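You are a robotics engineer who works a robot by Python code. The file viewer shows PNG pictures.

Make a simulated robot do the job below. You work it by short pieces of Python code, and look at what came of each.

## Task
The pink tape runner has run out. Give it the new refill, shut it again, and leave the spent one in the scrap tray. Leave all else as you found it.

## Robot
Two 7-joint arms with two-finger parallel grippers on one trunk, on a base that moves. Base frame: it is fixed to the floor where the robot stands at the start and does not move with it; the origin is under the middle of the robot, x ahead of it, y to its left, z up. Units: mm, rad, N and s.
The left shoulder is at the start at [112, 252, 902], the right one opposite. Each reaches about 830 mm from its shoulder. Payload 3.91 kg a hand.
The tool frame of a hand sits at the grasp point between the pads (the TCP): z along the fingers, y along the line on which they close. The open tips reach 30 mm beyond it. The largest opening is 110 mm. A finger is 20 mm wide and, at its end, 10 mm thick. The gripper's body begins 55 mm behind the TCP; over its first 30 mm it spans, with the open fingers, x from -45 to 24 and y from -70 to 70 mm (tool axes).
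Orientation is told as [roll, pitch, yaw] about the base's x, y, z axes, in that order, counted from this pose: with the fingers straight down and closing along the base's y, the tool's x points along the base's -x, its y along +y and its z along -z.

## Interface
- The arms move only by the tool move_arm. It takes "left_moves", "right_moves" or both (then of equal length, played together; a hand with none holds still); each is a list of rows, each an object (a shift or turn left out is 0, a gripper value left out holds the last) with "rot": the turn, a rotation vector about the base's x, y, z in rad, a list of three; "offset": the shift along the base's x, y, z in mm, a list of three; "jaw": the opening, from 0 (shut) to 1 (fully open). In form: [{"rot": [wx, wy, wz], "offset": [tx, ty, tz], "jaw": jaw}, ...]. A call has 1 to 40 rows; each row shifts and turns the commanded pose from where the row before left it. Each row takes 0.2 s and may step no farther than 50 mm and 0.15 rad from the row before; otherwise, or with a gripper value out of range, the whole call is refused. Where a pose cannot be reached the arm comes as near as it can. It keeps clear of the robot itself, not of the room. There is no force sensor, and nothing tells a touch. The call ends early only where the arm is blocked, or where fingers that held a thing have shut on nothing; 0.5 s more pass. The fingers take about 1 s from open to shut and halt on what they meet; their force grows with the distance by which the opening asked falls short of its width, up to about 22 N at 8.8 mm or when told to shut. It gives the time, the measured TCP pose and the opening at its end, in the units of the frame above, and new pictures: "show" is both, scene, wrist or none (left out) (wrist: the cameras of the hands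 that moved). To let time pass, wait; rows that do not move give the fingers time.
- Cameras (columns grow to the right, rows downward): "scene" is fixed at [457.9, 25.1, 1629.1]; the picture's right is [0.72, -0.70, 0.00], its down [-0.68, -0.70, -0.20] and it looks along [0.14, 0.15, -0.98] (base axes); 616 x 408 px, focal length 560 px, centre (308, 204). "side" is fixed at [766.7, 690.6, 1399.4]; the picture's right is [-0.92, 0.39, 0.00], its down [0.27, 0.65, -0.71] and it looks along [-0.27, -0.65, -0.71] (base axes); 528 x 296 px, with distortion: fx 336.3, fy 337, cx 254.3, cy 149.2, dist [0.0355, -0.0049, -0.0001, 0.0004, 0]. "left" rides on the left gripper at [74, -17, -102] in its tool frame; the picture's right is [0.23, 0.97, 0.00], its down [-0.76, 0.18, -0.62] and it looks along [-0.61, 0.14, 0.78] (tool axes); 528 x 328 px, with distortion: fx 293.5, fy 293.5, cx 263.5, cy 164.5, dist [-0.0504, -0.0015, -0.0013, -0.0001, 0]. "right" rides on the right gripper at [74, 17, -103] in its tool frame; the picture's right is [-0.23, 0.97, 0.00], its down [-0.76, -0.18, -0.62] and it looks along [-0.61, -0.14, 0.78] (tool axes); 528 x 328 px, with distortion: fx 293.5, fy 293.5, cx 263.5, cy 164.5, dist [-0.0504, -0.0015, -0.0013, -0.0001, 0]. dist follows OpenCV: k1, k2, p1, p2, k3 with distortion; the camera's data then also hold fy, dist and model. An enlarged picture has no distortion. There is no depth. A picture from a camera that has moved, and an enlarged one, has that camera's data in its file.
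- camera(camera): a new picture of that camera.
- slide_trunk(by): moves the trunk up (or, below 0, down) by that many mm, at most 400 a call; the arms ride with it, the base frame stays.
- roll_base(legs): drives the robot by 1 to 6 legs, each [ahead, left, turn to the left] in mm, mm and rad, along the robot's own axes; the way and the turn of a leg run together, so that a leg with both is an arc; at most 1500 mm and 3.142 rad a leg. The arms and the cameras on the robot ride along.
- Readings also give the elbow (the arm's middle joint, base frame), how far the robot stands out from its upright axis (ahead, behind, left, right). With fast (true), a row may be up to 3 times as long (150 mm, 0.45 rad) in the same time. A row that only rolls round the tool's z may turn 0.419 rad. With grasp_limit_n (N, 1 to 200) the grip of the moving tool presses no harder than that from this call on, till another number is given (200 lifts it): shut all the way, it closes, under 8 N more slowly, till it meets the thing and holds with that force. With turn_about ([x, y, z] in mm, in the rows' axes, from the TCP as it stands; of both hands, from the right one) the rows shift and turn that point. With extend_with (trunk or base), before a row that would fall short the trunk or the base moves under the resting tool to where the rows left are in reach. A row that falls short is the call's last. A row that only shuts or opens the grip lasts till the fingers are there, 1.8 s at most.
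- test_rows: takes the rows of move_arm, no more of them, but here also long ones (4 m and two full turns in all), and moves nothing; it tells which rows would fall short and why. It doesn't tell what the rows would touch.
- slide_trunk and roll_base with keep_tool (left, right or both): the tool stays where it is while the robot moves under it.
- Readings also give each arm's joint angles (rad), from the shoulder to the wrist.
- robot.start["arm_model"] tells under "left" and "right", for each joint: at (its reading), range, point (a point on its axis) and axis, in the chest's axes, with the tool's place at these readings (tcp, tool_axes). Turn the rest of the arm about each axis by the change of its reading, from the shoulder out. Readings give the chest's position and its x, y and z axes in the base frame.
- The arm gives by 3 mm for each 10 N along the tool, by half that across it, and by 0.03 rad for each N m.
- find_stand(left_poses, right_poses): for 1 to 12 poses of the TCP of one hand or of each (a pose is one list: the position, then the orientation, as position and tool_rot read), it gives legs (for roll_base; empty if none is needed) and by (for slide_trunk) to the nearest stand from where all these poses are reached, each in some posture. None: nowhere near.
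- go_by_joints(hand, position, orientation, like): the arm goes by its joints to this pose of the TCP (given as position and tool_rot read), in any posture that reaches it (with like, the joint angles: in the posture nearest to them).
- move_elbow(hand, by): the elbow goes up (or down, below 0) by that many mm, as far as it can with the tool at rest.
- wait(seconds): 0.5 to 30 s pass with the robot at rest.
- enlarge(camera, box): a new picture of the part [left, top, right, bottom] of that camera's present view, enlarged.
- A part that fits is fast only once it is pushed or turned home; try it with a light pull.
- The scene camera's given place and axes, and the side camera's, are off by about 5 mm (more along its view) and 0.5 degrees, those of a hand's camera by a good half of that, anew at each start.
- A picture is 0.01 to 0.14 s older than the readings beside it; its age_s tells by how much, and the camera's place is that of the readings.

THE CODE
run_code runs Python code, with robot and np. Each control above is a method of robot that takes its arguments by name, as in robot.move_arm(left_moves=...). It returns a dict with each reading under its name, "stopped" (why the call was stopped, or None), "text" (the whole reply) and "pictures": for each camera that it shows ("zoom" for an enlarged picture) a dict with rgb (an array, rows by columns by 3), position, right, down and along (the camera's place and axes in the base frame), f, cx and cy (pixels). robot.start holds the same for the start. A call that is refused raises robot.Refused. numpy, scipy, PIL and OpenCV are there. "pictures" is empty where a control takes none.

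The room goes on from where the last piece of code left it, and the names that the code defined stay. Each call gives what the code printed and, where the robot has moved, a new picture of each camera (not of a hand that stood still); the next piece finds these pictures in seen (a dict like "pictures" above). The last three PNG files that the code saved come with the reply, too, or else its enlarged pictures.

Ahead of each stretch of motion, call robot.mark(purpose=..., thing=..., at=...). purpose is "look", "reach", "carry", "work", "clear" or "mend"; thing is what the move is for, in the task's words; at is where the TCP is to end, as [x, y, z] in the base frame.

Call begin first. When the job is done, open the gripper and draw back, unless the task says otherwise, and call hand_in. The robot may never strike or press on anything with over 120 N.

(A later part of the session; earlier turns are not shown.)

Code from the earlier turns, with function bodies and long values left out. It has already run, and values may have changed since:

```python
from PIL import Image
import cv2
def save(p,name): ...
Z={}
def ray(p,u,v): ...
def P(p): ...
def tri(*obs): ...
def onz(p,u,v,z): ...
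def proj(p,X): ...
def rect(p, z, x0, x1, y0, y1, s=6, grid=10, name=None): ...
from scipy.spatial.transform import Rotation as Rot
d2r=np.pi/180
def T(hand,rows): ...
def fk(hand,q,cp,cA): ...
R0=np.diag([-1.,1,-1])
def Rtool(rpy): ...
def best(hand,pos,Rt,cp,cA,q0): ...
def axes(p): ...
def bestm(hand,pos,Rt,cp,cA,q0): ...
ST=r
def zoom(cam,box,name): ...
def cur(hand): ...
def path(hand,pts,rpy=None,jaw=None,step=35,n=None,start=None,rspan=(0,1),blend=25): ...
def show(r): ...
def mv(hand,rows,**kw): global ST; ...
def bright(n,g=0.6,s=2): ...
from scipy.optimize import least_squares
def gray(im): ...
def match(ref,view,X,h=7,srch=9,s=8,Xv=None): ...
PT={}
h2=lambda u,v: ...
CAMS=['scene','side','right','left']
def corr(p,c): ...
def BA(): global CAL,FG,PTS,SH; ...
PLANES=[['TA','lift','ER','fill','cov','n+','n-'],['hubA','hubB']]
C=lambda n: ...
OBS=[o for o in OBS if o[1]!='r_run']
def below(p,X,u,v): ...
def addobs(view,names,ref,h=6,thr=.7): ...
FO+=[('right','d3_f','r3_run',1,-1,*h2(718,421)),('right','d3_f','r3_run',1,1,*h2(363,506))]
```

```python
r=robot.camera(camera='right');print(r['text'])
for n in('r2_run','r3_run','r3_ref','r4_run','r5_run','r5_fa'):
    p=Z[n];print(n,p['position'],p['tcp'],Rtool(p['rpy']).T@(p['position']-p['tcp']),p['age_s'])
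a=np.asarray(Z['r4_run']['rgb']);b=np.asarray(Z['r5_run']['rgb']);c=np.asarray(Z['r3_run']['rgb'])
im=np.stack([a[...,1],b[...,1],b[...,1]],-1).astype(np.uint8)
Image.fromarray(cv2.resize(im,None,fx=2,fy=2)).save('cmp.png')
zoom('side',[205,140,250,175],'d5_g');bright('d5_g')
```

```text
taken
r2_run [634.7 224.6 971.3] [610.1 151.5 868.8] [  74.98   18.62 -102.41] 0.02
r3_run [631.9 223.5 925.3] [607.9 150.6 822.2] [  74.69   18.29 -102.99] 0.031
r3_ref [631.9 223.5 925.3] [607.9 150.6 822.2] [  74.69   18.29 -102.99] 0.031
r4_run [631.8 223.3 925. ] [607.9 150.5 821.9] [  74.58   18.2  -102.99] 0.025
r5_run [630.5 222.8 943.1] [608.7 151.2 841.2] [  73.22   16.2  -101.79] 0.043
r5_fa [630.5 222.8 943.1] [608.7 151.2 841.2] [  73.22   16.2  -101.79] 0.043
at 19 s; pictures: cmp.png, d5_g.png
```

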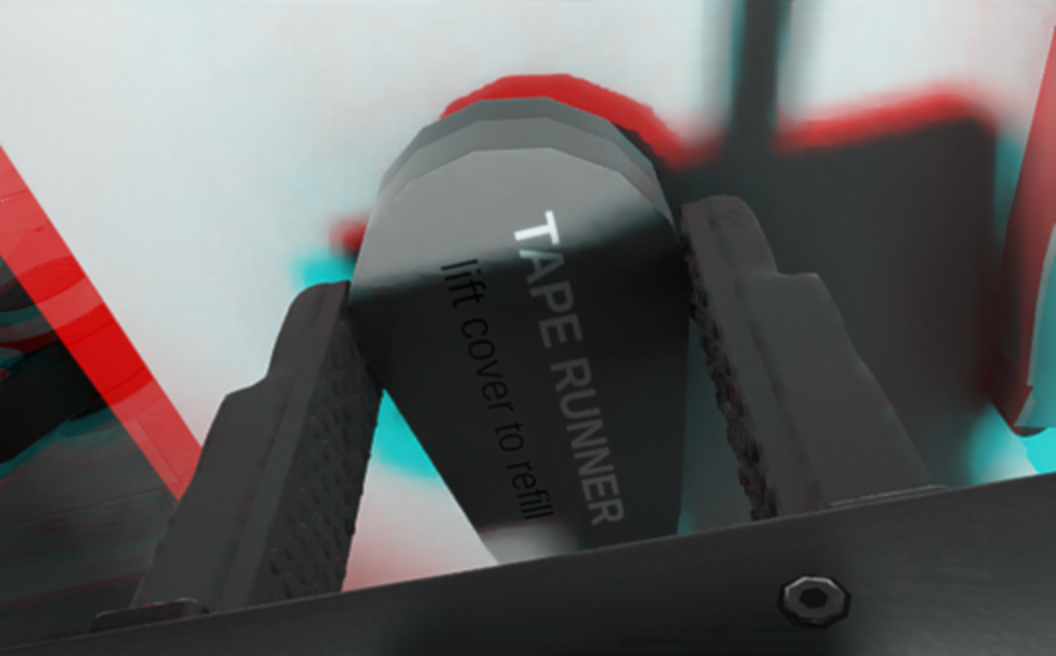

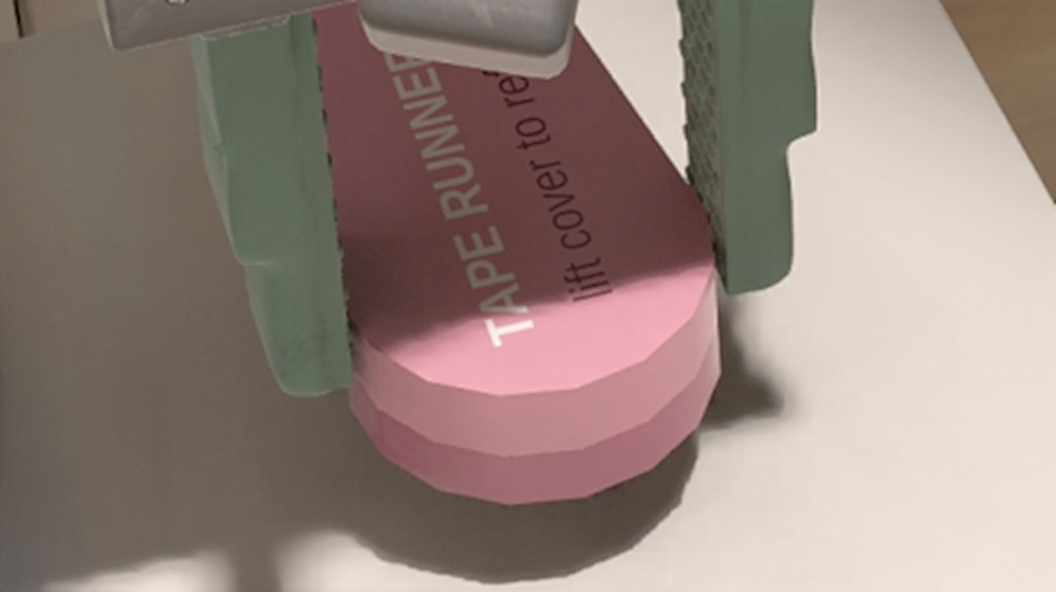

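```python
def Rvise(hl,tilt=0):
    z=np.array([np.cos(hl)*np.cos(tilt),np.sin(hl)*np.cos(tilt),-np.sin(tilt)]);x=np.array([np.cos(hl)*np.sin(tilt),np.sin(hl)*np.sin(tilt),np.cos(tilt)])
    return np.stack([x,np.cross(z,x),z],1)
cp=np.array(ST['chest position']);cA=ST['chest axes'];qL=np.array(ST['left_joint angles']);qR=np.array(ST['right_joint angles']);print(qL,qR)
for uv in [(275,48),(135,165),(318,362),(460,235)]: print('tray',onz(C('s_tray'),*uv,803))
print('board',onz(C('s_all'),218,142,795),onz(C('s_all'),283,86,795),'table',onz(C('s_all'),248,382,780),onz(C('s_all'),0,115,780),onz(C('s_all'),513,135,780),onz(C('s_tray'),0,76,780))
for d in ([0,130,0],[20,160,0],[20,200,0]):
    print(d);c2=cp+d
    for pos,yaw in [([555,135,890],-50),([555,135,935],-50),([642,212,813],-90),([729,158,815],-111),([595,372,820],-90),([595,372,900],-90),([608,151,823],-95)]:
        ok,x=bestm('right',pos,Rtool([0,0,yaw*d2r]),c2,cA,qR);print('  R',pos,yaw,ok,x,fk('right',x[:7],c2,cA)[2][3].round())
    for hl in(-41,-59):
      for q0 in ([.3,.2,-.8,1.6,1.3,-.5,2.3],[.3,.2,-.8,1.6,-1.3,-.5,-1],[.3,.2,-.8,1.6,0,.5,-2],[.3,.2,-.8,1.6,2,.5,1]):
        ok,x=bestm('left',[552,138,845],Rvise(hl*d2r),c2,cA,q0);print('  L',hl,ok,x,fk('left',x[:7],c2,cA)[2][3].round())
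```

```text
[ 1.44  1.22 -1.1   2.19  1.41 -1.65 -0.73] [ 1.81  0.14 -1.82  1.66 -1.76  1.31  0.06]
tray [648.22 419.06 803.  ]
tray [544.16 421.1  803.  ]
tray [540.39 265.76 803.  ]
tray [646.46 264.76 803.  ]
board [671.3  247.34 795.  ] [767.72 244.34 795.  ] table [515.13  41.19 780.  ] [523.35 442.03 780.  ] [915.02  30.87 780.  ] [526.6  528.22 780.  ]
[0, 130, 0]
  R [555, 135, 890] -50 True [ 1.98  0.6  -1.9   2.18 -1.75  1.3  -0.67  0.33] [ 533. -160. 1167.]
  R [555, 135, 935] -50 True [ 2.02  0.63 -1.79  2.21 -1.65  1.39 -0.69  0.3 ] [ 528. -167. 1182.]
  R [642, 212, 813] -90 True [ 1.75  0.31 -1.8   1.64 -1.82  1.29 -0.19  0.72] [ 558.  -71. 1095.]
  R [729, 158, 815] -111 True [ 1.76  0.34 -1.78  1.36 -1.71  1.26 -0.16  0.74] [ 558.  -80. 1102.]
  R [595, 372, 820] -90 True [ 1.56 -0.1  -1.61  1.37 -1.97  1.5  -0.08  0.3 ] [ 544.   69. 1044.]
  R [595, 372, 900] -90 True [ 1.76 -0.09 -1.59  1.48 -1.78  1.55 -0.    0.31] [ 564.   65. 1104.]
  R [608, 151, 823] -95 True [ 1.83  0.5  -1.9   1.89 -1.83  1.24 -0.04  0.62] [ 543. -131. 1120.]
  L -41 True [ 0.11 -0.09 -0.73  1.81  0.2  -0.08  2.69  0.31] [174. 463. 852.]
  L -41 True [ 0.81  0.27 -1.52  1.81 -1.15 -0.8  -1.56  0.67] [380. 569. 874.]
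  L -41 True [ 0.77  0.26 -1.48  1.81 -1.16 -0.77 -1.59  0.67] [370. 568. 869.]
  L -41 True [ 0.79  0.27 -1.49  1.81  1.99  0.78  1.56  0.67] [374. 568. 871.]
  L -59 True [ 0.41  0.18 -0.91  1.81  0.85 -0.14  2.42  0.58] [269. 548. 843.]
  L -59 True [ 0.41  0.18 -0.91  1.81 -2.28  0.14 -0.74  0.58] [268. 547. 843.]
  L -59 True [ 0.61  0.3  -1.16  1.81 -0.93 -0.16 -1.9   0.7 ] [328. 582. 858.]
  L -59 True [ 0.63  0.31 -1.18  1.81  2.16  0.17  1.3   0.7 ] [332. 584. 860.]
[20, 160, 0]
  R [555, 135, 890] -50 True [ 1.99  0.71 -1.94  2.28 -1.79  1.3  -0.67  0.23] [ 534. -160. 1170.]
  R [555, 135, 935] -50 True [ 2.03  0.74 -1.82  2.32 -1.68  1.39 -0.69  0.2 ] [ 528. -167. 1184.]
  R [642, 212, 813] -90 True [ 1.76  0.41 -1.83  1.77 -1.84  1.28 -0.15  0.73] [ 570.  -72. 1100.]
  R [729, 158, 815] -111 True [ 1.78  0.45 -1.8   1.5  -1.73  1.25 -0.12  0.76] [ 567.  -84. 1108.]
  R [595, 372, 820] -90 True [ 1.54 -0.   -1.61  1.55 -2.    1.53 -0.01  0.4 ] [ 566.   66. 1035.]
  R [595, 372, 900] -90 True [ 1.74  0.   -1.59  1.65 -1.8   1.56  0.07  0.4 ] [ 588.   63. 1099.]
  R [608, 151, 823] -95 True [ 1.84  0.6  -1.93  2.   -1.87  1.23 -0.02  0.52] [ 548. -131. 1125.]
  L -41 True [ 0.05 -0.17 -0.75  1.76  0.4  -0.05  2.39  0.23] [176. 465. 862.]
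  L -41 True [ 0.76  0.18 -1.52  1.76 -1.17 -0.82 -1.61  0.58] [387. 570. 864.]
  L -41 True [ 0.73  0.18 -1.48  1.76 -1.18 -0.79 -1.63  0.58] [377. 569. 860.]
  L -41 True [ 0.74  0.18 -1.5   1.76  1.96  0.8   1.52  0.58] [381. 570. 862.]
  L -59 True [ 0.36  0.1  -0.93  1.79  0.68 -0.14  2.5   0.5 ] [273. 551. 840.]
  L -59 True [ 0.35  0.09 -0.91  1.79 -2.37  0.15 -0.75  0.49] [268. 547. 840.]
  L -59 True [ 0.82  0.28 -1.45  1.79 -1.15 -0.42 -1.54  0.68] [403. 604. 876.]
  L -59 True [ 0.85  0.28 -1.49  1.79  1.98  0.45  1.64  0.69] [412. 605. 880.]
[20, 200, 0]
  R [555, 135, 890] -50 True [ 2.01  0.84 -1.96  2.32 -1.8   1.29 -0.77  0.2 ] [ 504. -155. 1172.]
  R [555, 135, 935] -50 True [ 2.04  0.88 -1.83  2.35 -1.69  1.39 -0.79  0.16] [ 496. -162. 1183.]
  R [642, 212, 813] -90 True [ 1.8   0.52 -1.89  1.83 -1.83  1.23 -0.19  0.68] [ 560.  -64. 1113.]
  R [729, 158, 815] -111 True [ 1.77  0.55 -1.8   1.54 -1.73  1.24 -0.18  0.77] [ 554.  -74. 1109.]
  R [595, 372, 820] -90 True [ 1.58  0.11 -1.65  1.67 -1.97  1.49  0.01  0.52] [ 572.   66. 1046.]
  R [595, 372, 900] -90 True [ 1.82  0.12 -1.67  1.77 -1.74  1.49  0.09  0.52] [ 593.   65. 1121.]
  R [608, 151, 823] -95 True [ 1.85  0.72 -1.96  2.04 -1.87  1.21 -0.1   0.48] [ 528. -123. 1131.]
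  L -41 True [ 0.06 -0.28 -0.76  1.65  0.69 -0.01  2.03  0.13] [182. 471. 870.]
  L -41 True [ 0.77  0.06 -1.52  1.65 -1.17 -0.82 -1.62  0.46] [387. 570. 863.]
  L -41 True [ 0.74  0.06 -1.49  1.65 -1.19 -0.79 -1.63  0.46] [379. 570. 860.]
  L -41 True [ 0.75  0.06 -1.5   1.65  1.96  0.8   1.52  0.46] [382. 570. 861.]
  L -59 True [ 0.39 -0.   -0.96  1.68  0.53 -0.13  2.6   0.4 ] [279. 555. 841.]
  L -59 True [ 0.37 -0.02 -0.94  1.69 -2.48  0.14 -0.7   0.38] [273. 551. 841.]
  L -59 True [ 0.82  0.16 -1.46  1.68 -1.13 -0.43 -1.57  0.57] [406. 605. 872.]
  L -59 True [ 0.85  0.17 -1.49  1.68  2.01  0.46  1.6   0.57] [415. 605. 876.]
at 19 s; pictures: none, as the robot has not moved
```

```python
def rpy_of(Rt): return Rot.from_matrix(Rt@R0.T).as_euler('xyz')
hl=-40.7*d2r;print(rpy_of(Rvise(hl)))
al=np.array([np.cos(hl),np.sin(hl),0])
V=np.array([552,138,845.])
L_=[list(V)+list(rpy_of(Rvise(hl))),list(V-65*al)+list(rpy_of(Rvise(hl)))]
for ty in(372,400):
    R_=[p+[0,0,y*d2r] for p,y in [([555,135,890],-50),([555,135,935],-50),([632,205,813],-90),([729,158,815],-111),([595,ty,820],-90),([595,ty,900],-90),([608,151,823],-95)]]
    print(robot.find_stand(left_poses=L_,right_poses=R_)['text'])
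c2=cp+[10,140,0]
ok,x=bestm('left',V-65*al,Rvise(hl),c2,cA,[0.79,0.27,-1.49,1.81,1.99,0.78,1.56]);print(x);qV=x[:7]
for s in np.linspace(0,1,11):
    p,Rm,pts,_=fk('left',qL+(qV-qL)*s,c2,cA);print(p.round(),Rm[:,2],'cam',(p+Rm@[74,-17,-102]).round(),'wrist',pts[5].round(),pts[3].round())
```

```text
solution.py:74: UserWarning: Gimbal lock detected. Setting third angle to zero since it is not possible to uniquely determine all angles.
[-2.43  1.57  0.  ]
legs: [[75.0, 150.0, 0.0]]
by: 0.0
legs: [[75.0, 150.0, 0.0]]
by: 0.0
[ 0.69  0.37 -1.55  1.96  1.89  0.86  1.54  0.55]
[593. 596. 945.] [-0.  0. -1.] cam [ 583.  671. 1047.] wrist [ 594.  596. 1135.] [ 386.  823. 1116.]
[593. 523. 908.] [-0.02 -0.25 -0.97] cam [571. 618. 989.] wrist [ 597.  571. 1091.] [ 402.  810. 1090.]
[584. 451. 883.] [-0.05 -0.49 -0.87] cam [548. 557. 942.] wrist [ 593.  544. 1048.] [ 413.  794. 1064.]
[571. 384. 871.] [-0.06 -0.69 -0.72] cam [520. 493. 912.] wrist [ 582.  516. 1007.] [ 420.  777. 1035.]
[557. 325. 868.] [-0.04 -0.85 -0.53] cam [491. 429. 899.] wrist [565. 486. 969.] [ 423.  757. 1007.]
[546. 277. 870.] [ 0.03 -0.94 -0.34] cam [468. 372. 901.] wrist [541. 456. 934.] [420. 736. 979.]
[538. 240. 874.] [ 0.14 -0.98 -0.16] cam [453. 326. 911.] wrist [512. 425. 904.] [414. 714. 952.]
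[532. 212. 874.] [ 0.28 -0.96 -0.03] cam [446. 292. 923.] wrist [478. 394. 880.] [403. 690. 926.]
[526. 194. 870.] [ 0.45 -0.89  0.05] cam [445. 271. 931.] wrist [441. 364. 861.] [388. 665. 903.]
[518. 184. 860.] [ 0.62 -0.79  0.05] cam [444. 261. 930.] wrist [401. 334. 850.] [370. 639. 883.]
[503. 180. 845.] [ 0.76 -0.65 -0.  ] cam [436. 260. 919.] wrist [359. 304. 845.] [349. 612. 866.]
at 19 s; pictures: scene, side
```

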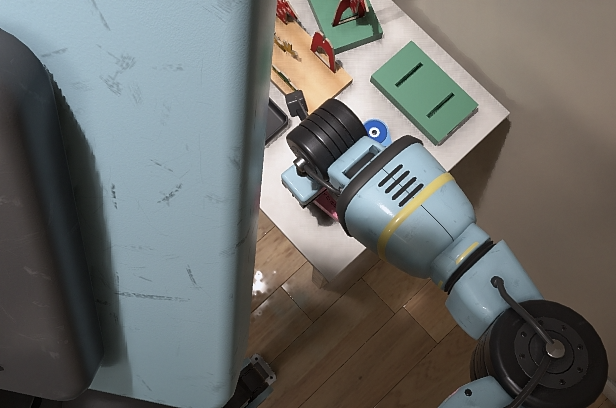

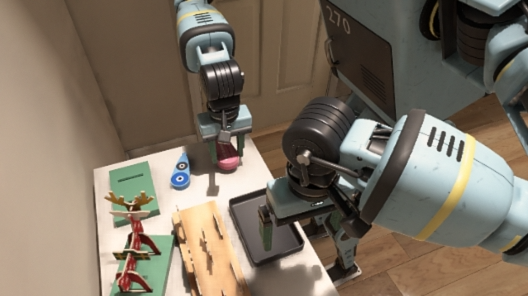

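```python
TILT=5*d2r;RV=Rvise(hl,TILT);rv_=list(rpy_of(RV));print(rv_)
V=np.array([556,134,845.])
L_=[list(V)+rv_,list(V-90*al+[0,0,30])+rv_,list(V-50*al)+rv_]
R_=[p+[0,0,y*d2r] for p,y in [([558,132,890],-50),([558,132,940],-50),([632,205,813],-90),([729,158,815],-111),([595,380,820],-90),([595,380,880],-90),([608,151,823],-95)]]
for d in ([0,150],[20,160],[30,175],[20,190],[40,190],[20,210],[50,165]):
    sh=lambda L:[[float(v) for v in np.array(p)-[d[0],d[1],0,0,0,0]] for p in L]
    print(d,'R',robot.find_stand(right_poses=sh(R_))['text'].replace('\n',' '),'| L',robot.find_stand(left_poses=sh(L_))['text'].replace('\n',' '))
```

```text
[np.float64(0.0), np.float64(1.4835298641951802), np.float64(2.4312436480281012)]
[0, 150] R legs: [] by: -100.0 | L legs: [] by: 0.0
[20, 160] R legs: [] by: 0.0 | L legs: [] by: 0.0
[30, 175] R legs: [] by: 0.0 | L legs: [] by: 0.0
[20, 190] R legs: [] by: 0.0 | L legs: [] by: 0.0
[40, 190] R legs: [] by: 0.0 | L legs: [] by: 0.0
[20, 210] R legs: [] by: 0.0 | L legs: [] by: 0.0
[50, 165] R legs: [] by: 0.0 | L legs: [] by: 0.0
at 19 s; pictures: scene, side
```

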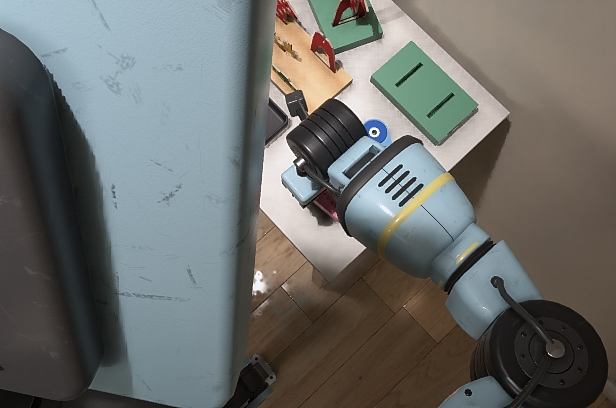

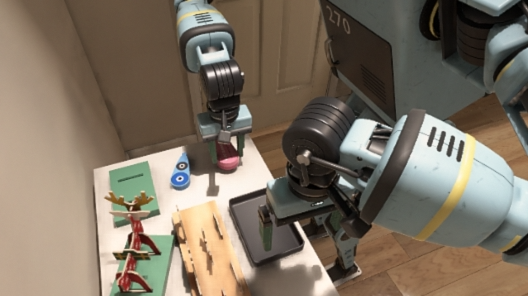

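```python
robot.mark(purpose='reach',thing='base of the pink tape runner',at=[556,134,845])
ST=robot.roll_base(legs=[[29,180,0]],keep_tool='right');print(ST['text'])
cp=np.array(ST['chest position']);cA=ST['chest axes'];qL=np.array(ST['left_joint angles']);qR=np.array(ST['right_joint angles'])
PRE=V-100*al+[0,0,25]
ok,x=bestm('left',PRE,RV,cp,cA,[0.85,0.27,-1.6,1.81,1.99,0.78,1.56]);print(x);qV=x[:7]
for s in np.linspace(0,1,11):
    p,Rm,pts,_=fk('left',qL+(qV-qL)*s,cp,cA)
    B=np.array([p+Rm@[a,b,c] for a in(-45,24) for b in(-72,72) for c in(-55,-105)])
    print(p.round(),'tips',(p+Rm@[0,65,30]).round(),(p+Rm@[0,-65,30]).round(),'low',B[B[:,2].argmin()].round(),'wrist',pts[5].round(),pts[3].round())
```

```text
time_s: 23.3
left_position: [616.1, 639.9, 945.2]
left_tool_rot: [-0.002, 0.004, -1.66]
left_width: 109.8
left_joint angles: [1.443, 1.22, -1.096, 2.187, 1.412, -1.653, -0.73]
left_elbow: [410.9, 867.5, 1115.3]
right_position: [607.8, 152.3, 840.4]
right_tool_rot: [-0.003, -0.002, -1.658]
right_width: 53.4
right_joint angles: [1.878, 0.677, -1.934, 2.075, -1.847, 1.248, -0.04]
right_elbow: [541.6, -129.9, 1136.3]
trunk travel left (down, up): [-434.0, 80.0]
robot x, y, heading: [224.3, 314.7, -0.016]
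stands out: [461.0, 280.0, 629.0, 511.0]
chest position: [255.7, 315.3, 1181.0]
chest axes: [[0.9209, -0.0115, -0.3897], [0.0125, 0.9999, -0.0002], [0.3897, -0.0047, 0.9209]]
[ 0.7   0.28 -1.65  2.06  2.07  1.04  1.3   0.45]
[615. 641. 944.] tips [680. 635. 914.] [550. 647. 914.] low [683. 590. 999.] wrist [ 615.  641. 1134.] [ 408.  869. 1115.]
[609. 557. 907.] tips [672. 552. 875.] [543. 546. 881.] low [681. 599. 949.] wrist [ 616.  610. 1089.] [ 426.  854. 1088.]
[592. 476. 886.] tips [651. 472. 847.] [527. 447. 875.] low [659. 539. 904.] wrist [ 608.  578. 1045.] [ 439.  836. 1059.]
[571. 403. 881.] tips [622. 398. 831.] [513. 362. 892.] low [625. 478. 869.] wrist [ 593.  545. 1005.] [ 448.  816. 1030.]
[552. 341. 886.] tips [589. 332. 826.] [509. 295. 921.] low [583. 419. 845.] wrist [570. 511. 968.] [ 451.  794. 1000.]
[537. 291. 896.] tips [557. 275. 830.] [517. 249. 950.] low [537. 361. 834.] wrist [541. 477. 937.] [449. 770. 970.]
[528. 255. 905.] tips [528. 227. 839.] [534. 223. 969.] low [562. 317. 833.] wrist [506. 443. 912.] [442. 744. 942.]
[521. 229. 908.] tips [505. 189. 852.] [555. 212. 969.] low [503. 327. 817.] wrist [467. 411. 895.] [430. 716. 916.]
[514. 213. 903.] tips [487. 160. 862.] [568. 213. 949.] low [448. 287. 811.] wrist [425. 379. 884.] [415. 688. 894.]
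[501. 203. 889.] tips [474. 140. 868.] [567. 219. 912.] low [396. 249. 818.] wrist [381. 350. 882.] [396. 658. 874.]
[480. 199. 870.] tips [460. 130. 867.] [545. 229. 867.] low [483. 292. 830.] wrist [337. 323. 886.] [373. 628. 859.]
at 23 s; pictures: scene, left, side
```

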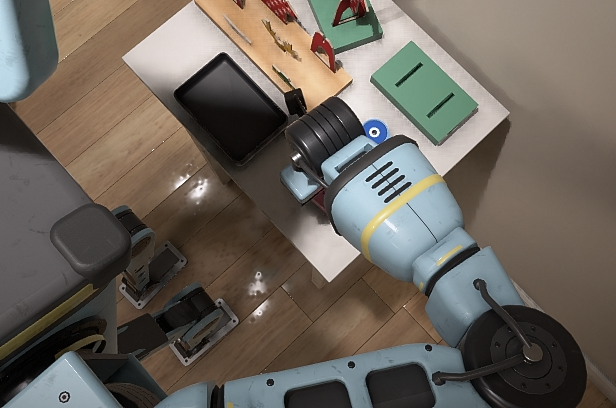

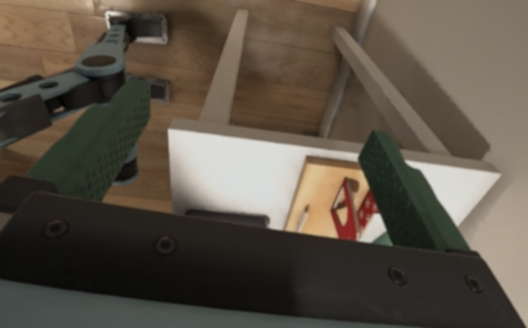

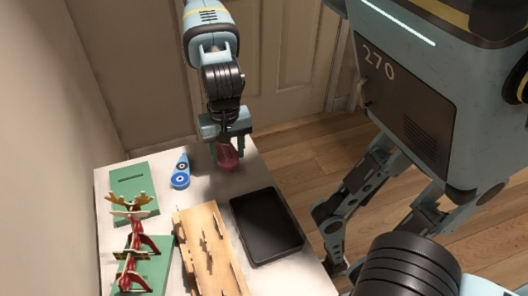

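```python
PRE=np.array([488,202,900.]);RP=Rvise(-47*d2r,8*d2r)
ok,x=bestm('left',PRE,RP,cp,cA,[0.85,0.27,-1.6,1.81,1.99,0.78,1.56]);print(x);qV=x[:7]
for s in np.linspace(0,1,11):
    p,Rm,pts,_=fk('left',qL+(qV-qL)*s,cp,cA)
    B=np.array([p+Rm@[a,b,c] for a in(-45,24) for b in(-72,72) for c in(-55,-105)])
    print(p.round(),'tips',(p+Rm@[0,65,30]).round(),(p+Rm@[0,-65,30]).round(),'low',B[B[:,2].argmin()].round(),'wrist',pts[5].round(),pts[3].round())
print(robot.find_stand(left_poses=[[float(v) for v in np.r_[PRE,rpy_of(RP)]]])['text'])
pR=np.array(ST['right_position'])
W=[([558,132,890],-50),([558,132,935],-50),([632,205,935],-90),([632,205,813],-90),([632,205,935],-90),([558,132,935],-50),([595,380,935],-90),([595,380,820],-90),([595,380,900],-90),([729,158,900],-111),([729,158,815],-111),([729,158,935],-111),([558,132,935],-50)]
rows=[];p0,y0=pR,-95
for p,y in W: rows.append({'offset':[float(v) for v in np.array(p)-p0],'rot':[0,0,(y-y0)*d2r]});p0,y0=np.array(p),y
T('right',rows)
```

```text
[ 0.86  0.31 -1.68  2.2   2.32  1.05  1.2   0.32]
[615. 641. 944.] tips [680. 635. 914.] [550. 647. 914.] low [683. 590. 999.] wrist [ 615.  641. 1134.] [ 408.  869. 1115.]
[605. 553. 913.] tips [668. 546. 881.] [539. 543. 888.] low [678. 594. 955.] wrist [ 613.  609. 1095.] [ 427.  854. 1091.]
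[584. 469. 901.] tips [644. 462. 862.] [519. 443. 891.] low [654. 530. 918.] wrist [ 605.  576. 1057.] [ 441.  838. 1065.]
[561. 396. 905.] tips [612. 387. 856.] [502. 359. 918.] low [619. 469. 890.] wrist [ 589.  542. 1023.] [ 452.  818. 1039.]
[542. 336. 920.] tips [579. 322. 860.] [496. 294. 957.] low [577. 410. 874.] wrist [568. 509. 993.] [ 459.  797. 1013.]
[529. 289. 937.] tips [548. 268. 872.] [506. 251. 994.] low [533. 356. 871.] wrist [541. 477. 968.] [461. 774. 986.]
[523. 256. 950.] tips [522. 225. 886.] [ 529.  227. 1016.] low [558. 362. 875.] wrist [510. 445. 948.] [460. 749. 961.]
[521. 232. 954.] tips [503. 190. 899.] [ 554.  216. 1015.] low [507. 327. 858.] wrist [476. 415. 933.] [455. 723. 937.]
[518. 216. 945.] tips [488. 164. 906.] [573. 214. 991.] low [455. 293. 853.] wrist [438. 388. 925.] [446. 696. 915.]
[508. 207. 926.] tips [475. 146. 905.] [575. 217. 948.] low [405. 261. 858.] wrist [399. 362. 923.] [434. 668. 896.]
[488. 202. 900.] tips [461. 136. 896.] [556. 225. 896.] low [499. 296. 863.] wrist [360. 340. 926.] [419. 639. 879.]
legs: []
by: 0.0
right every row is in reach
at 23 s; pictures: scene, side
```

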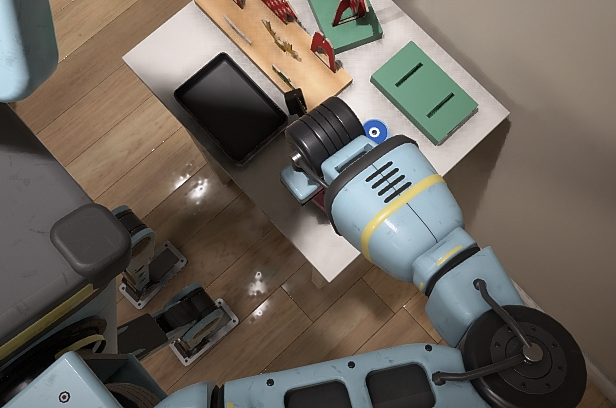

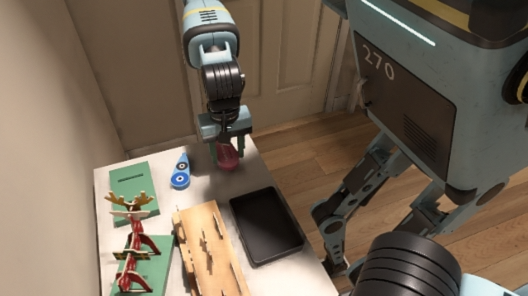

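```python
PRE=np.array([492,255,900.]);RP=Rvise(-50*d2r,10*d2r)
ok,x=bestm('left',PRE,RP,cp,cA,[0.85,0.27,-1.6,1.81,1.99,0.78,1.56]);print(x);qV=x[:7]
lo=1e9;ymin=1e9
for s in np.linspace(0,1,21):
    p,Rm,pts,_=fk('left',qL+(qV-qL)*s,cp,cA)
    B=np.array([p+Rm@[a,b,c] for a in(-45,24) for b in(-72,72) for c in(-55,-105)]+[p+Rm@[0,65,30],p+Rm@[0,-65,30]])
    lo=min(lo,B[:,2].min());ymin=min([ymin]+[b[1] for b in B if b[0]>520])
print(lo,ymin)
if lo>840 and ymin>240 and x[7]>0.15:
    robot.mark(purpose='reach',thing='base of the pink tape runner',at=[556,134,845])
    ST=robot.go_by_joints(hand='left',position=[float(v) for v in PRE],orientation=[float(v) for v in rpy_of(RP)],like=[float(v) for v in qV]);print(ST['text'])
```

```text
[ 0.93  0.5  -1.72  2.33  2.37  0.99  1.25  0.18]
859.9731359174492 248.73947220449227
time_s: 27.8
left_position: [492.1, 255.2, 899.5]
left_tool_rot: [0.002, 1.394, 2.274]
left_width: 109.8
left_joint angles: [1.021, 0.496, -1.803, 2.335, 2.354, 1.056, 1.319]
left_elbow: [451.1, 693.9, 921.6]
right_position: [607.8, 152.1, 840.5]
right_tool_rot: [-0.003, -0.002, -1.658]
right_width: 53.4
right_joint angles: [1.878, 0.677, -1.934, 2.075, -1.847, 1.248, -0.04]
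right_elbow: [541.6, -129.9, 1136.3]
trunk travel left (down, up): [-434.0, 80.0]
robot x, y, heading: [224.3, 314.8, -0.016]
stands out: [447.0, 280.0, 451.0, 511.0]
chest position: [255.7, 315.2, 1181.0]
chest axes: [[0.9209, -0.0115, -0.3896], [0.0125, 0.9999, 0.0], [0.3895, -0.0048, 0.921]]
at 28 s; pictures: scene, left, side
```

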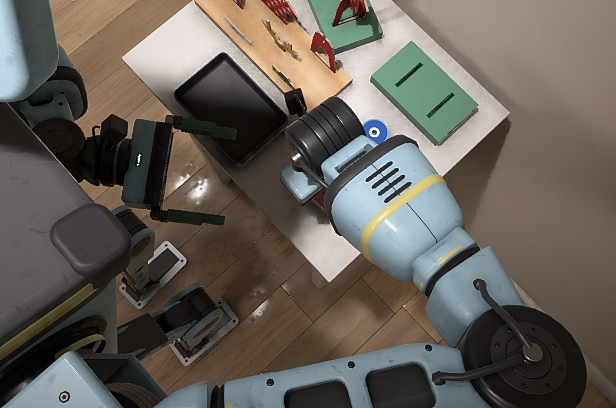

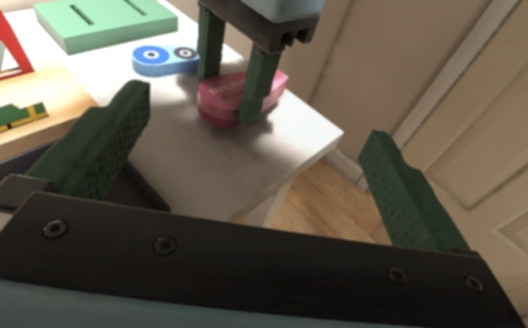

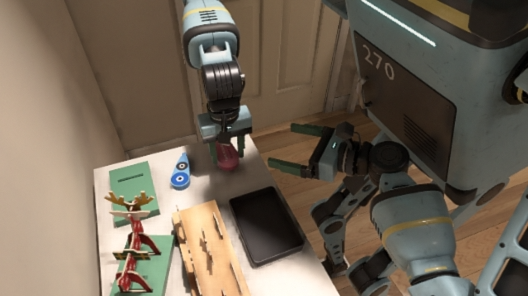

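```python
zoom('left',[120,35,205,90],'l6_ref')
zoom('left',[110,70,190,130],'l6_fa');zoom('left',[340,120,420,175],'l6_fb')
im=np.concatenate([np.asarray(Z[n]['rgb']) for n in('l6_fa','l6_fb')],1)/255.;Image.fromarray((im**.55*255).astype(np.uint8)).save('l6_ff.png')
zoom('left',[190,60,295,135],'l6_run');bright('l6_run',.6)
zoom('scene',[50,100,250,240],'s6_hand');bright('s6_hand',.5)
```

```text
at 28 s; pictures: l6_ff.png, l6_run.png, s6_hand.png
```

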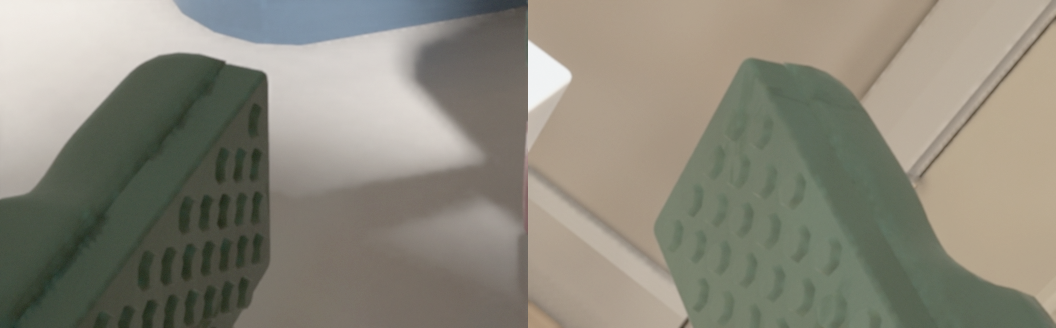

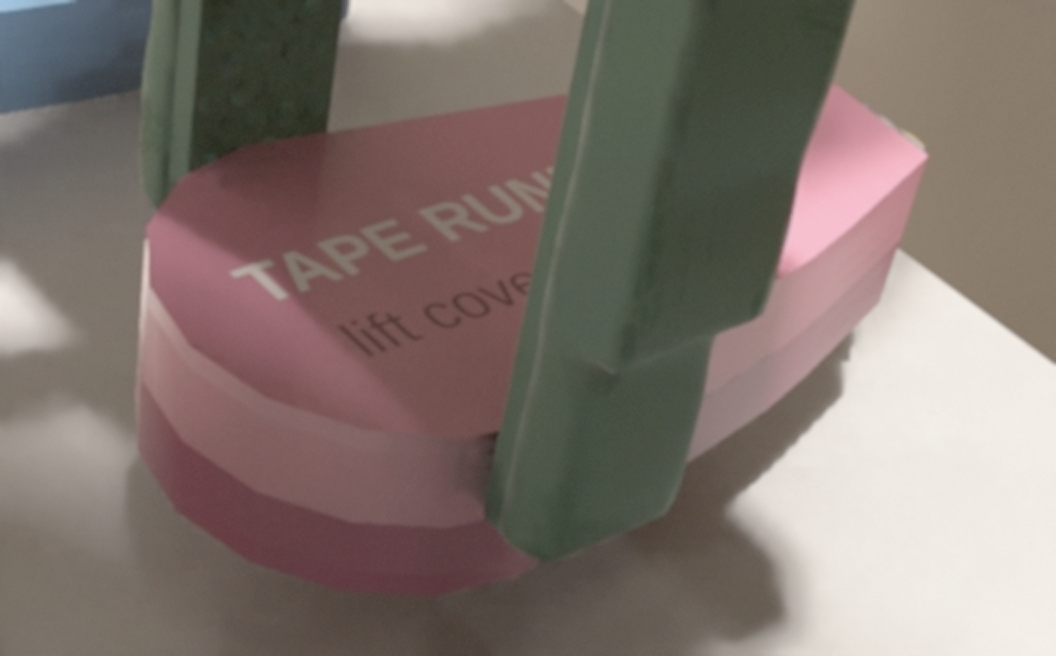

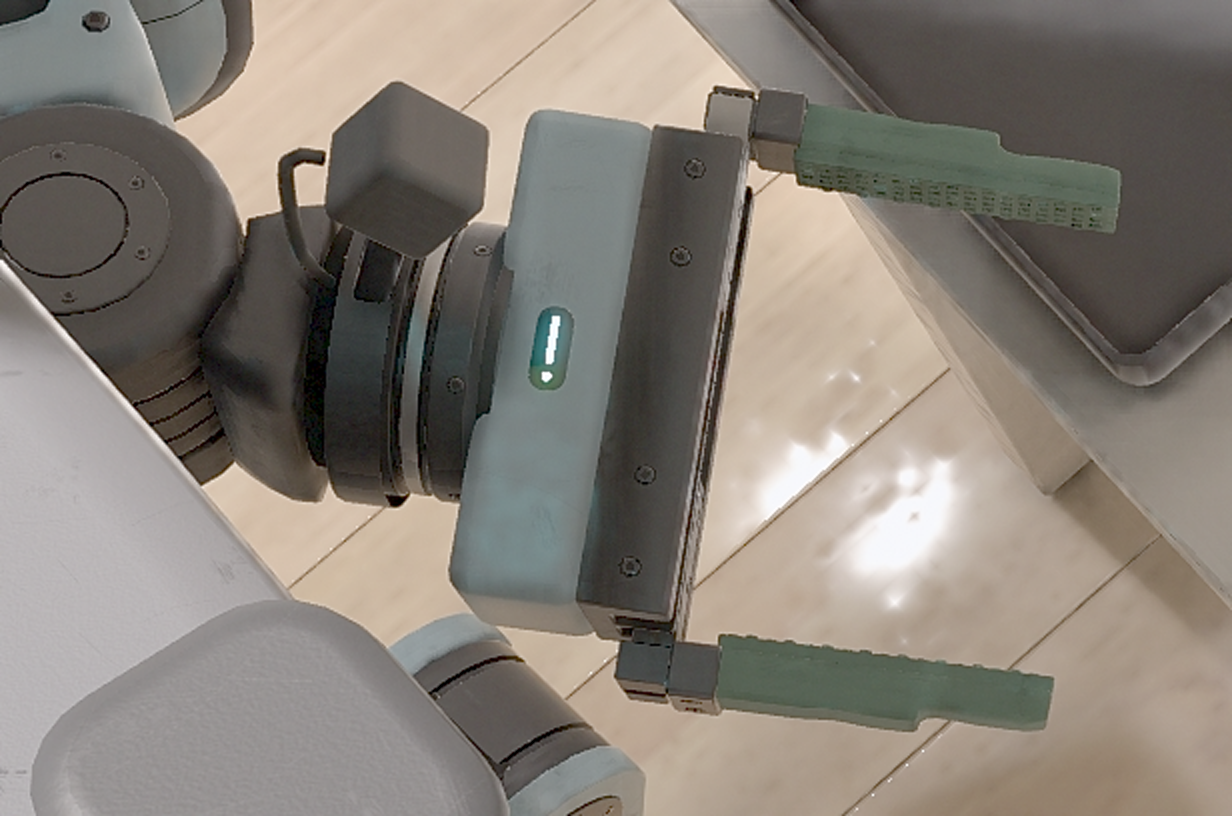

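```python
addobs('l6_ref',['hubA','hubB'],'s_ref',h=9,thr=.5)
FO+=[('left','l6_fa','l6_fa',1,-1,268.5,70),('left','l6_fa','l6_fa',-1,-1,270,268),('left','l6_fb','l6_fa',1,1,220,55),('left','l6_fb','l6_fa',-1,1,124,231),
     ('left','s6_hand','l6_fa',-1,-1,*h2(1115,234)),('left','s6_hand','l6_fa',1,1,*h2(1054,677))]
def BA():
    global CAL,PTS,FG,SH
    names=list(PT);shots=sorted({o[1].split('_')[0] for o in OBS if o[1][0] in'rl'}|{'t'+o[2].split('_')[0] for o in FO if o[1][0] in 'sd'})
    def un(x):
        return dict(zip(CAMS,x[:24].reshape(4,6))),x[24:27],dict(zip(names,x[27:27+3*len(names)].reshape(-1,3))),dict(zip(shots,x[27+3*len(names):].reshape(-1,6)))
    def res(x):
        cal,fg,pts,sh=un(x);R=[]
        for nm,v,u,w in OBS:
            p=corr(v,cal[Z[v]['cam']]+sh.get(v.split('_')[0],0));R+=list((proj(p,pts[nm])-[u,w])/0.6)
        for hand,v,pv,sx,sy,u,w in FO:
            q=Z[pv];Xt=np.array([sx*(10+fg[0]),sy*(q['w']/2+fg[1]),30+fg[2]])
            if v[0] in 'rl': R+=list((proj(corr(intool(v),cal[hand]),Xt)-[u,w])/1.5)
            else: R+=list((proj(corr(v,cal[Z[v]['cam']]),q['tcp']+sh['t'+pv.split('_')[0]][:3]+Rtool(q['rpy'])@Xt)-[u,w])/1.)
        for c in CAMS: R+=list(cal[c]/([4,4,7,7,7,7] if c in('scene','side') else [3,3,4,5,5,5]))
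        R+=list(fg/[.5,.7,.5])
        for s in shots: R+=list(sh[s]/[.7,.7,.7,1.5,1.5,1.5])
        for g in PLANES: 
            zz=np.array([pts[n][2] for n in g]);R+=list((zz-zz.mean())/0.15)
        return np.array(R)
    x0=np.r_[np.zeros(27),np.concatenate([PT[n] for n in names]),np.zeros(6*len(shots))]
    s=least_squares(res,x0);CAL,FG,PTS,SH=un(s.x);sd=un(np.sqrt(np.diag(np.linalg.inv(s.jac.T@s.jac))))
    print('cost',s.cost,len(s.fun)-len(x0),'max',abs(s.fun).max(),abs(s.fun).argmax());print(CAL,FG,SH)
    for n in names: print(n,PTS[n],sd[2][n])
MOUNT={}
for hand in('left','right'):
    ps={n.split('_')[0]:p for n,p in Z.items() if p['cam']==hand}.values()
    A=Rot.from_matrix([Rtool(p['rpy']).T@np.stack([p['right'],p['down'],p['along']],1) for p in ps]);print(hand,(A*A.mean().inv()).as_rotvec()*1000,np.array([Rtool(p['rpy']).T@(p['position']-p['tcp']) for p in ps]))
    MOUNT[hand]=(np.array([74,-17,-102.]) if hand=='left' else np.array([74,17,-103.]),A.mean().as_matrix())
def intool(v):
    p=dict(P(v));o,A=MOUNT[p['cam']];p['position']=o;p['right'],p['down'],p['along']=A.T;return p
CT=lambda v:corr(intool(v),CAL[P(v)['cam']])
BA()
H=-50*d2r
VR=np.array([560,130,890.]);V=np.array([554.7,135.1,845.7])
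rl=path('left',[V-75*al+[0,0,9],V-50*RV[:,2]],Rot.from_matrix(RV@R0.T),jaw=0.75,n=12,blend=40)
rr=path('right',[VR],[0,0,H-0.8*d2r],n=12)
print(robot.test_rows(left_moves=rl+[{'offset':list(50*RV[:,2])}],right_moves=rr+[{}])['text'])
```

```text
hubA l6_ref 0.75 [ 5.88 -1.38  0.  ]
hubB l6_ref 0.75 [ 5.62 -2.    0.  ]
left [[ 0.42  0.51  0.6 ]
 [-0.42 -0.51 -0.6 ]] [[  72.5   -16.5  -100.  ]
 [  74.22  -17.67 -102.58]]
right [[-0.38  1.24  0.83]
 [ 0.06  0.67 -2.58]
 [-0.89 -1.27  1.43]
 [ 0.75 -0.24  0.07]
 [ 0.66 -0.14 -0.05]
 [-0.2  -0.27  0.3 ]] [[  72.3    17.   -102.14]
 [  73.04   16.31 -102.86]
 [  74.98   18.62 -102.41]
 [  74.69   18.29 -102.99]
 [  74.58   18.2  -102.99]
 [  73.22   16.2  -101.79]]
cost 15.240289457183048 94 max 1.6189890421953874 181
{'scene': array([-1.88,  3.95, -1.7 ,  0.12,  0.89, -0.35]), 'side': array([ 5.32,  1.12, -2.64,  0.44, -3.51, -0.07]), 'right': array([ 0.08,  2.52, -0.57, -2.76,  0.4 ,  3.02]), 'left': array([ 0.17, -2.43,  2.53, -0.78, -0.17,  0.68])} [-0.12  0.8  -0.1 ] {'l': array([-0.26, -0.04, -0.32,  0.06, -0.73,  0.02]), 'l6': array([ 0.38,  0.15,  0.19, -0.33,  0.7 ,  0.12]), 'r': array([ 0.13, -0.11, -0.05,  0.22,  0.2 , -0.08]), 'r1': array([ 0.12, -0.29, -0.08,  0.46,  0.14, -0.02]), 'r2': array([-0.05,  0.26,  0.01, -0.61, -0.06, -0.63]), 'r3': array([-0.6 ,  0.01, -0.06, -0.05, -0.51,  0.73]), 'tl6': array([ 0.19,  0.39,  0.14,  0.  , -0.  , -0.  ]), 'tr2': array([ 1.13, -0.31, -0.01,  0.  ,  0.  , -0.  ]), 'tr3': array([ 0.41,  0.12, -0.24,  0.  ,  0.  ,  0.  ])}
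TA [615.07 161.47 802.74] [0.33 0.41 0.68]
lift [603.07 159.48 802.73] [0.33 0.4  0.68]
ER [611.15 113.2  802.75] [0.35 0.47 0.68]
fill [599.05 116.21 802.75] [0.34 0.42 0.67]
cov [601.06 145.45 802.73] [0.33 0.41 0.67]
hubA [729.47 158.33 796.06] [0.5  0.46 0.74]
hubB [714.77 120.95 796.02] [0.46 0.48 0.74]
n+ [613.35  75.16 802.66] [0.36 0.51 0.68]
n- [593.33  76.78 802.64] [0.36 0.51 0.68]
every row is in reach
at 28 s; pictures: scene, side
```

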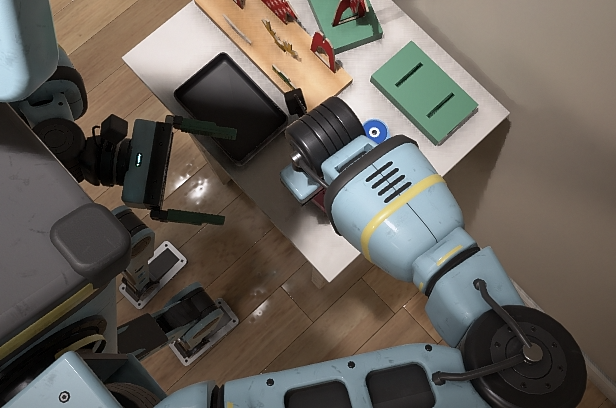

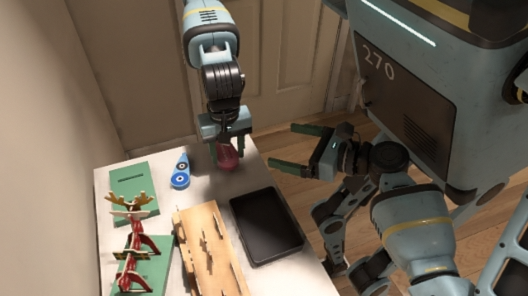

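```python
robot.mark(purpose='reach',thing='base of the pink tape runner',at=[float(v) for v in V])
ST=robot.move_arm(left_moves=rl,right_moves=rr);print(ST['text'])
zoom('right',[130,0,400,230],'r7_run');bright('r7_run')
zoom('left',[150,0,400,170],'l7_run');bright('l7_run',.5)
zoom('side',[205,100,295,170],'d7_run');bright('d7_run')
```

```text
time_s: 30.6
left_position: [517.4, 167.2, 849.2]
left_tool_rot: [-0.001, 1.484, 2.422]
left_width: 82.9
left_joint angles: [0.888, 0.183, -1.738, 1.894, 2.145, 1.082, 1.468]
left_elbow: [428.6, 596.1, 877.2]
right_position: [560.7, 131.2, 891.1]
right_tool_rot: [0.0, -0.004, -0.886]
right_width: 53.4
right_joint angles: [2.026, 0.792, -1.977, 2.321, -1.801, 1.281, -0.714]
right_elbow: [520.7, -159.6, 1175.6]
left joints allow a turn about the tool's z of: [3.84, -1.92]
right joints allow a turn about the tool's z of: [3.84, -2.269]
trunk travel left (down, up): [-434.0, 80.0]
robot x, y, heading: [224.3, 314.7, -0.016]
stands out: [400.0, 280.0, 344.0, 543.0]
chest position: [255.8, 315.2, 1180.8]
chest axes: [[0.9207, -0.0115, -0.3901], [0.0124, 0.9999, 0.0], [0.3901, -0.0049, 0.9208]]
at 31 s; pictures: scene, right, left, side, r7_run.png, l7_run.png, d7_run.png
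```

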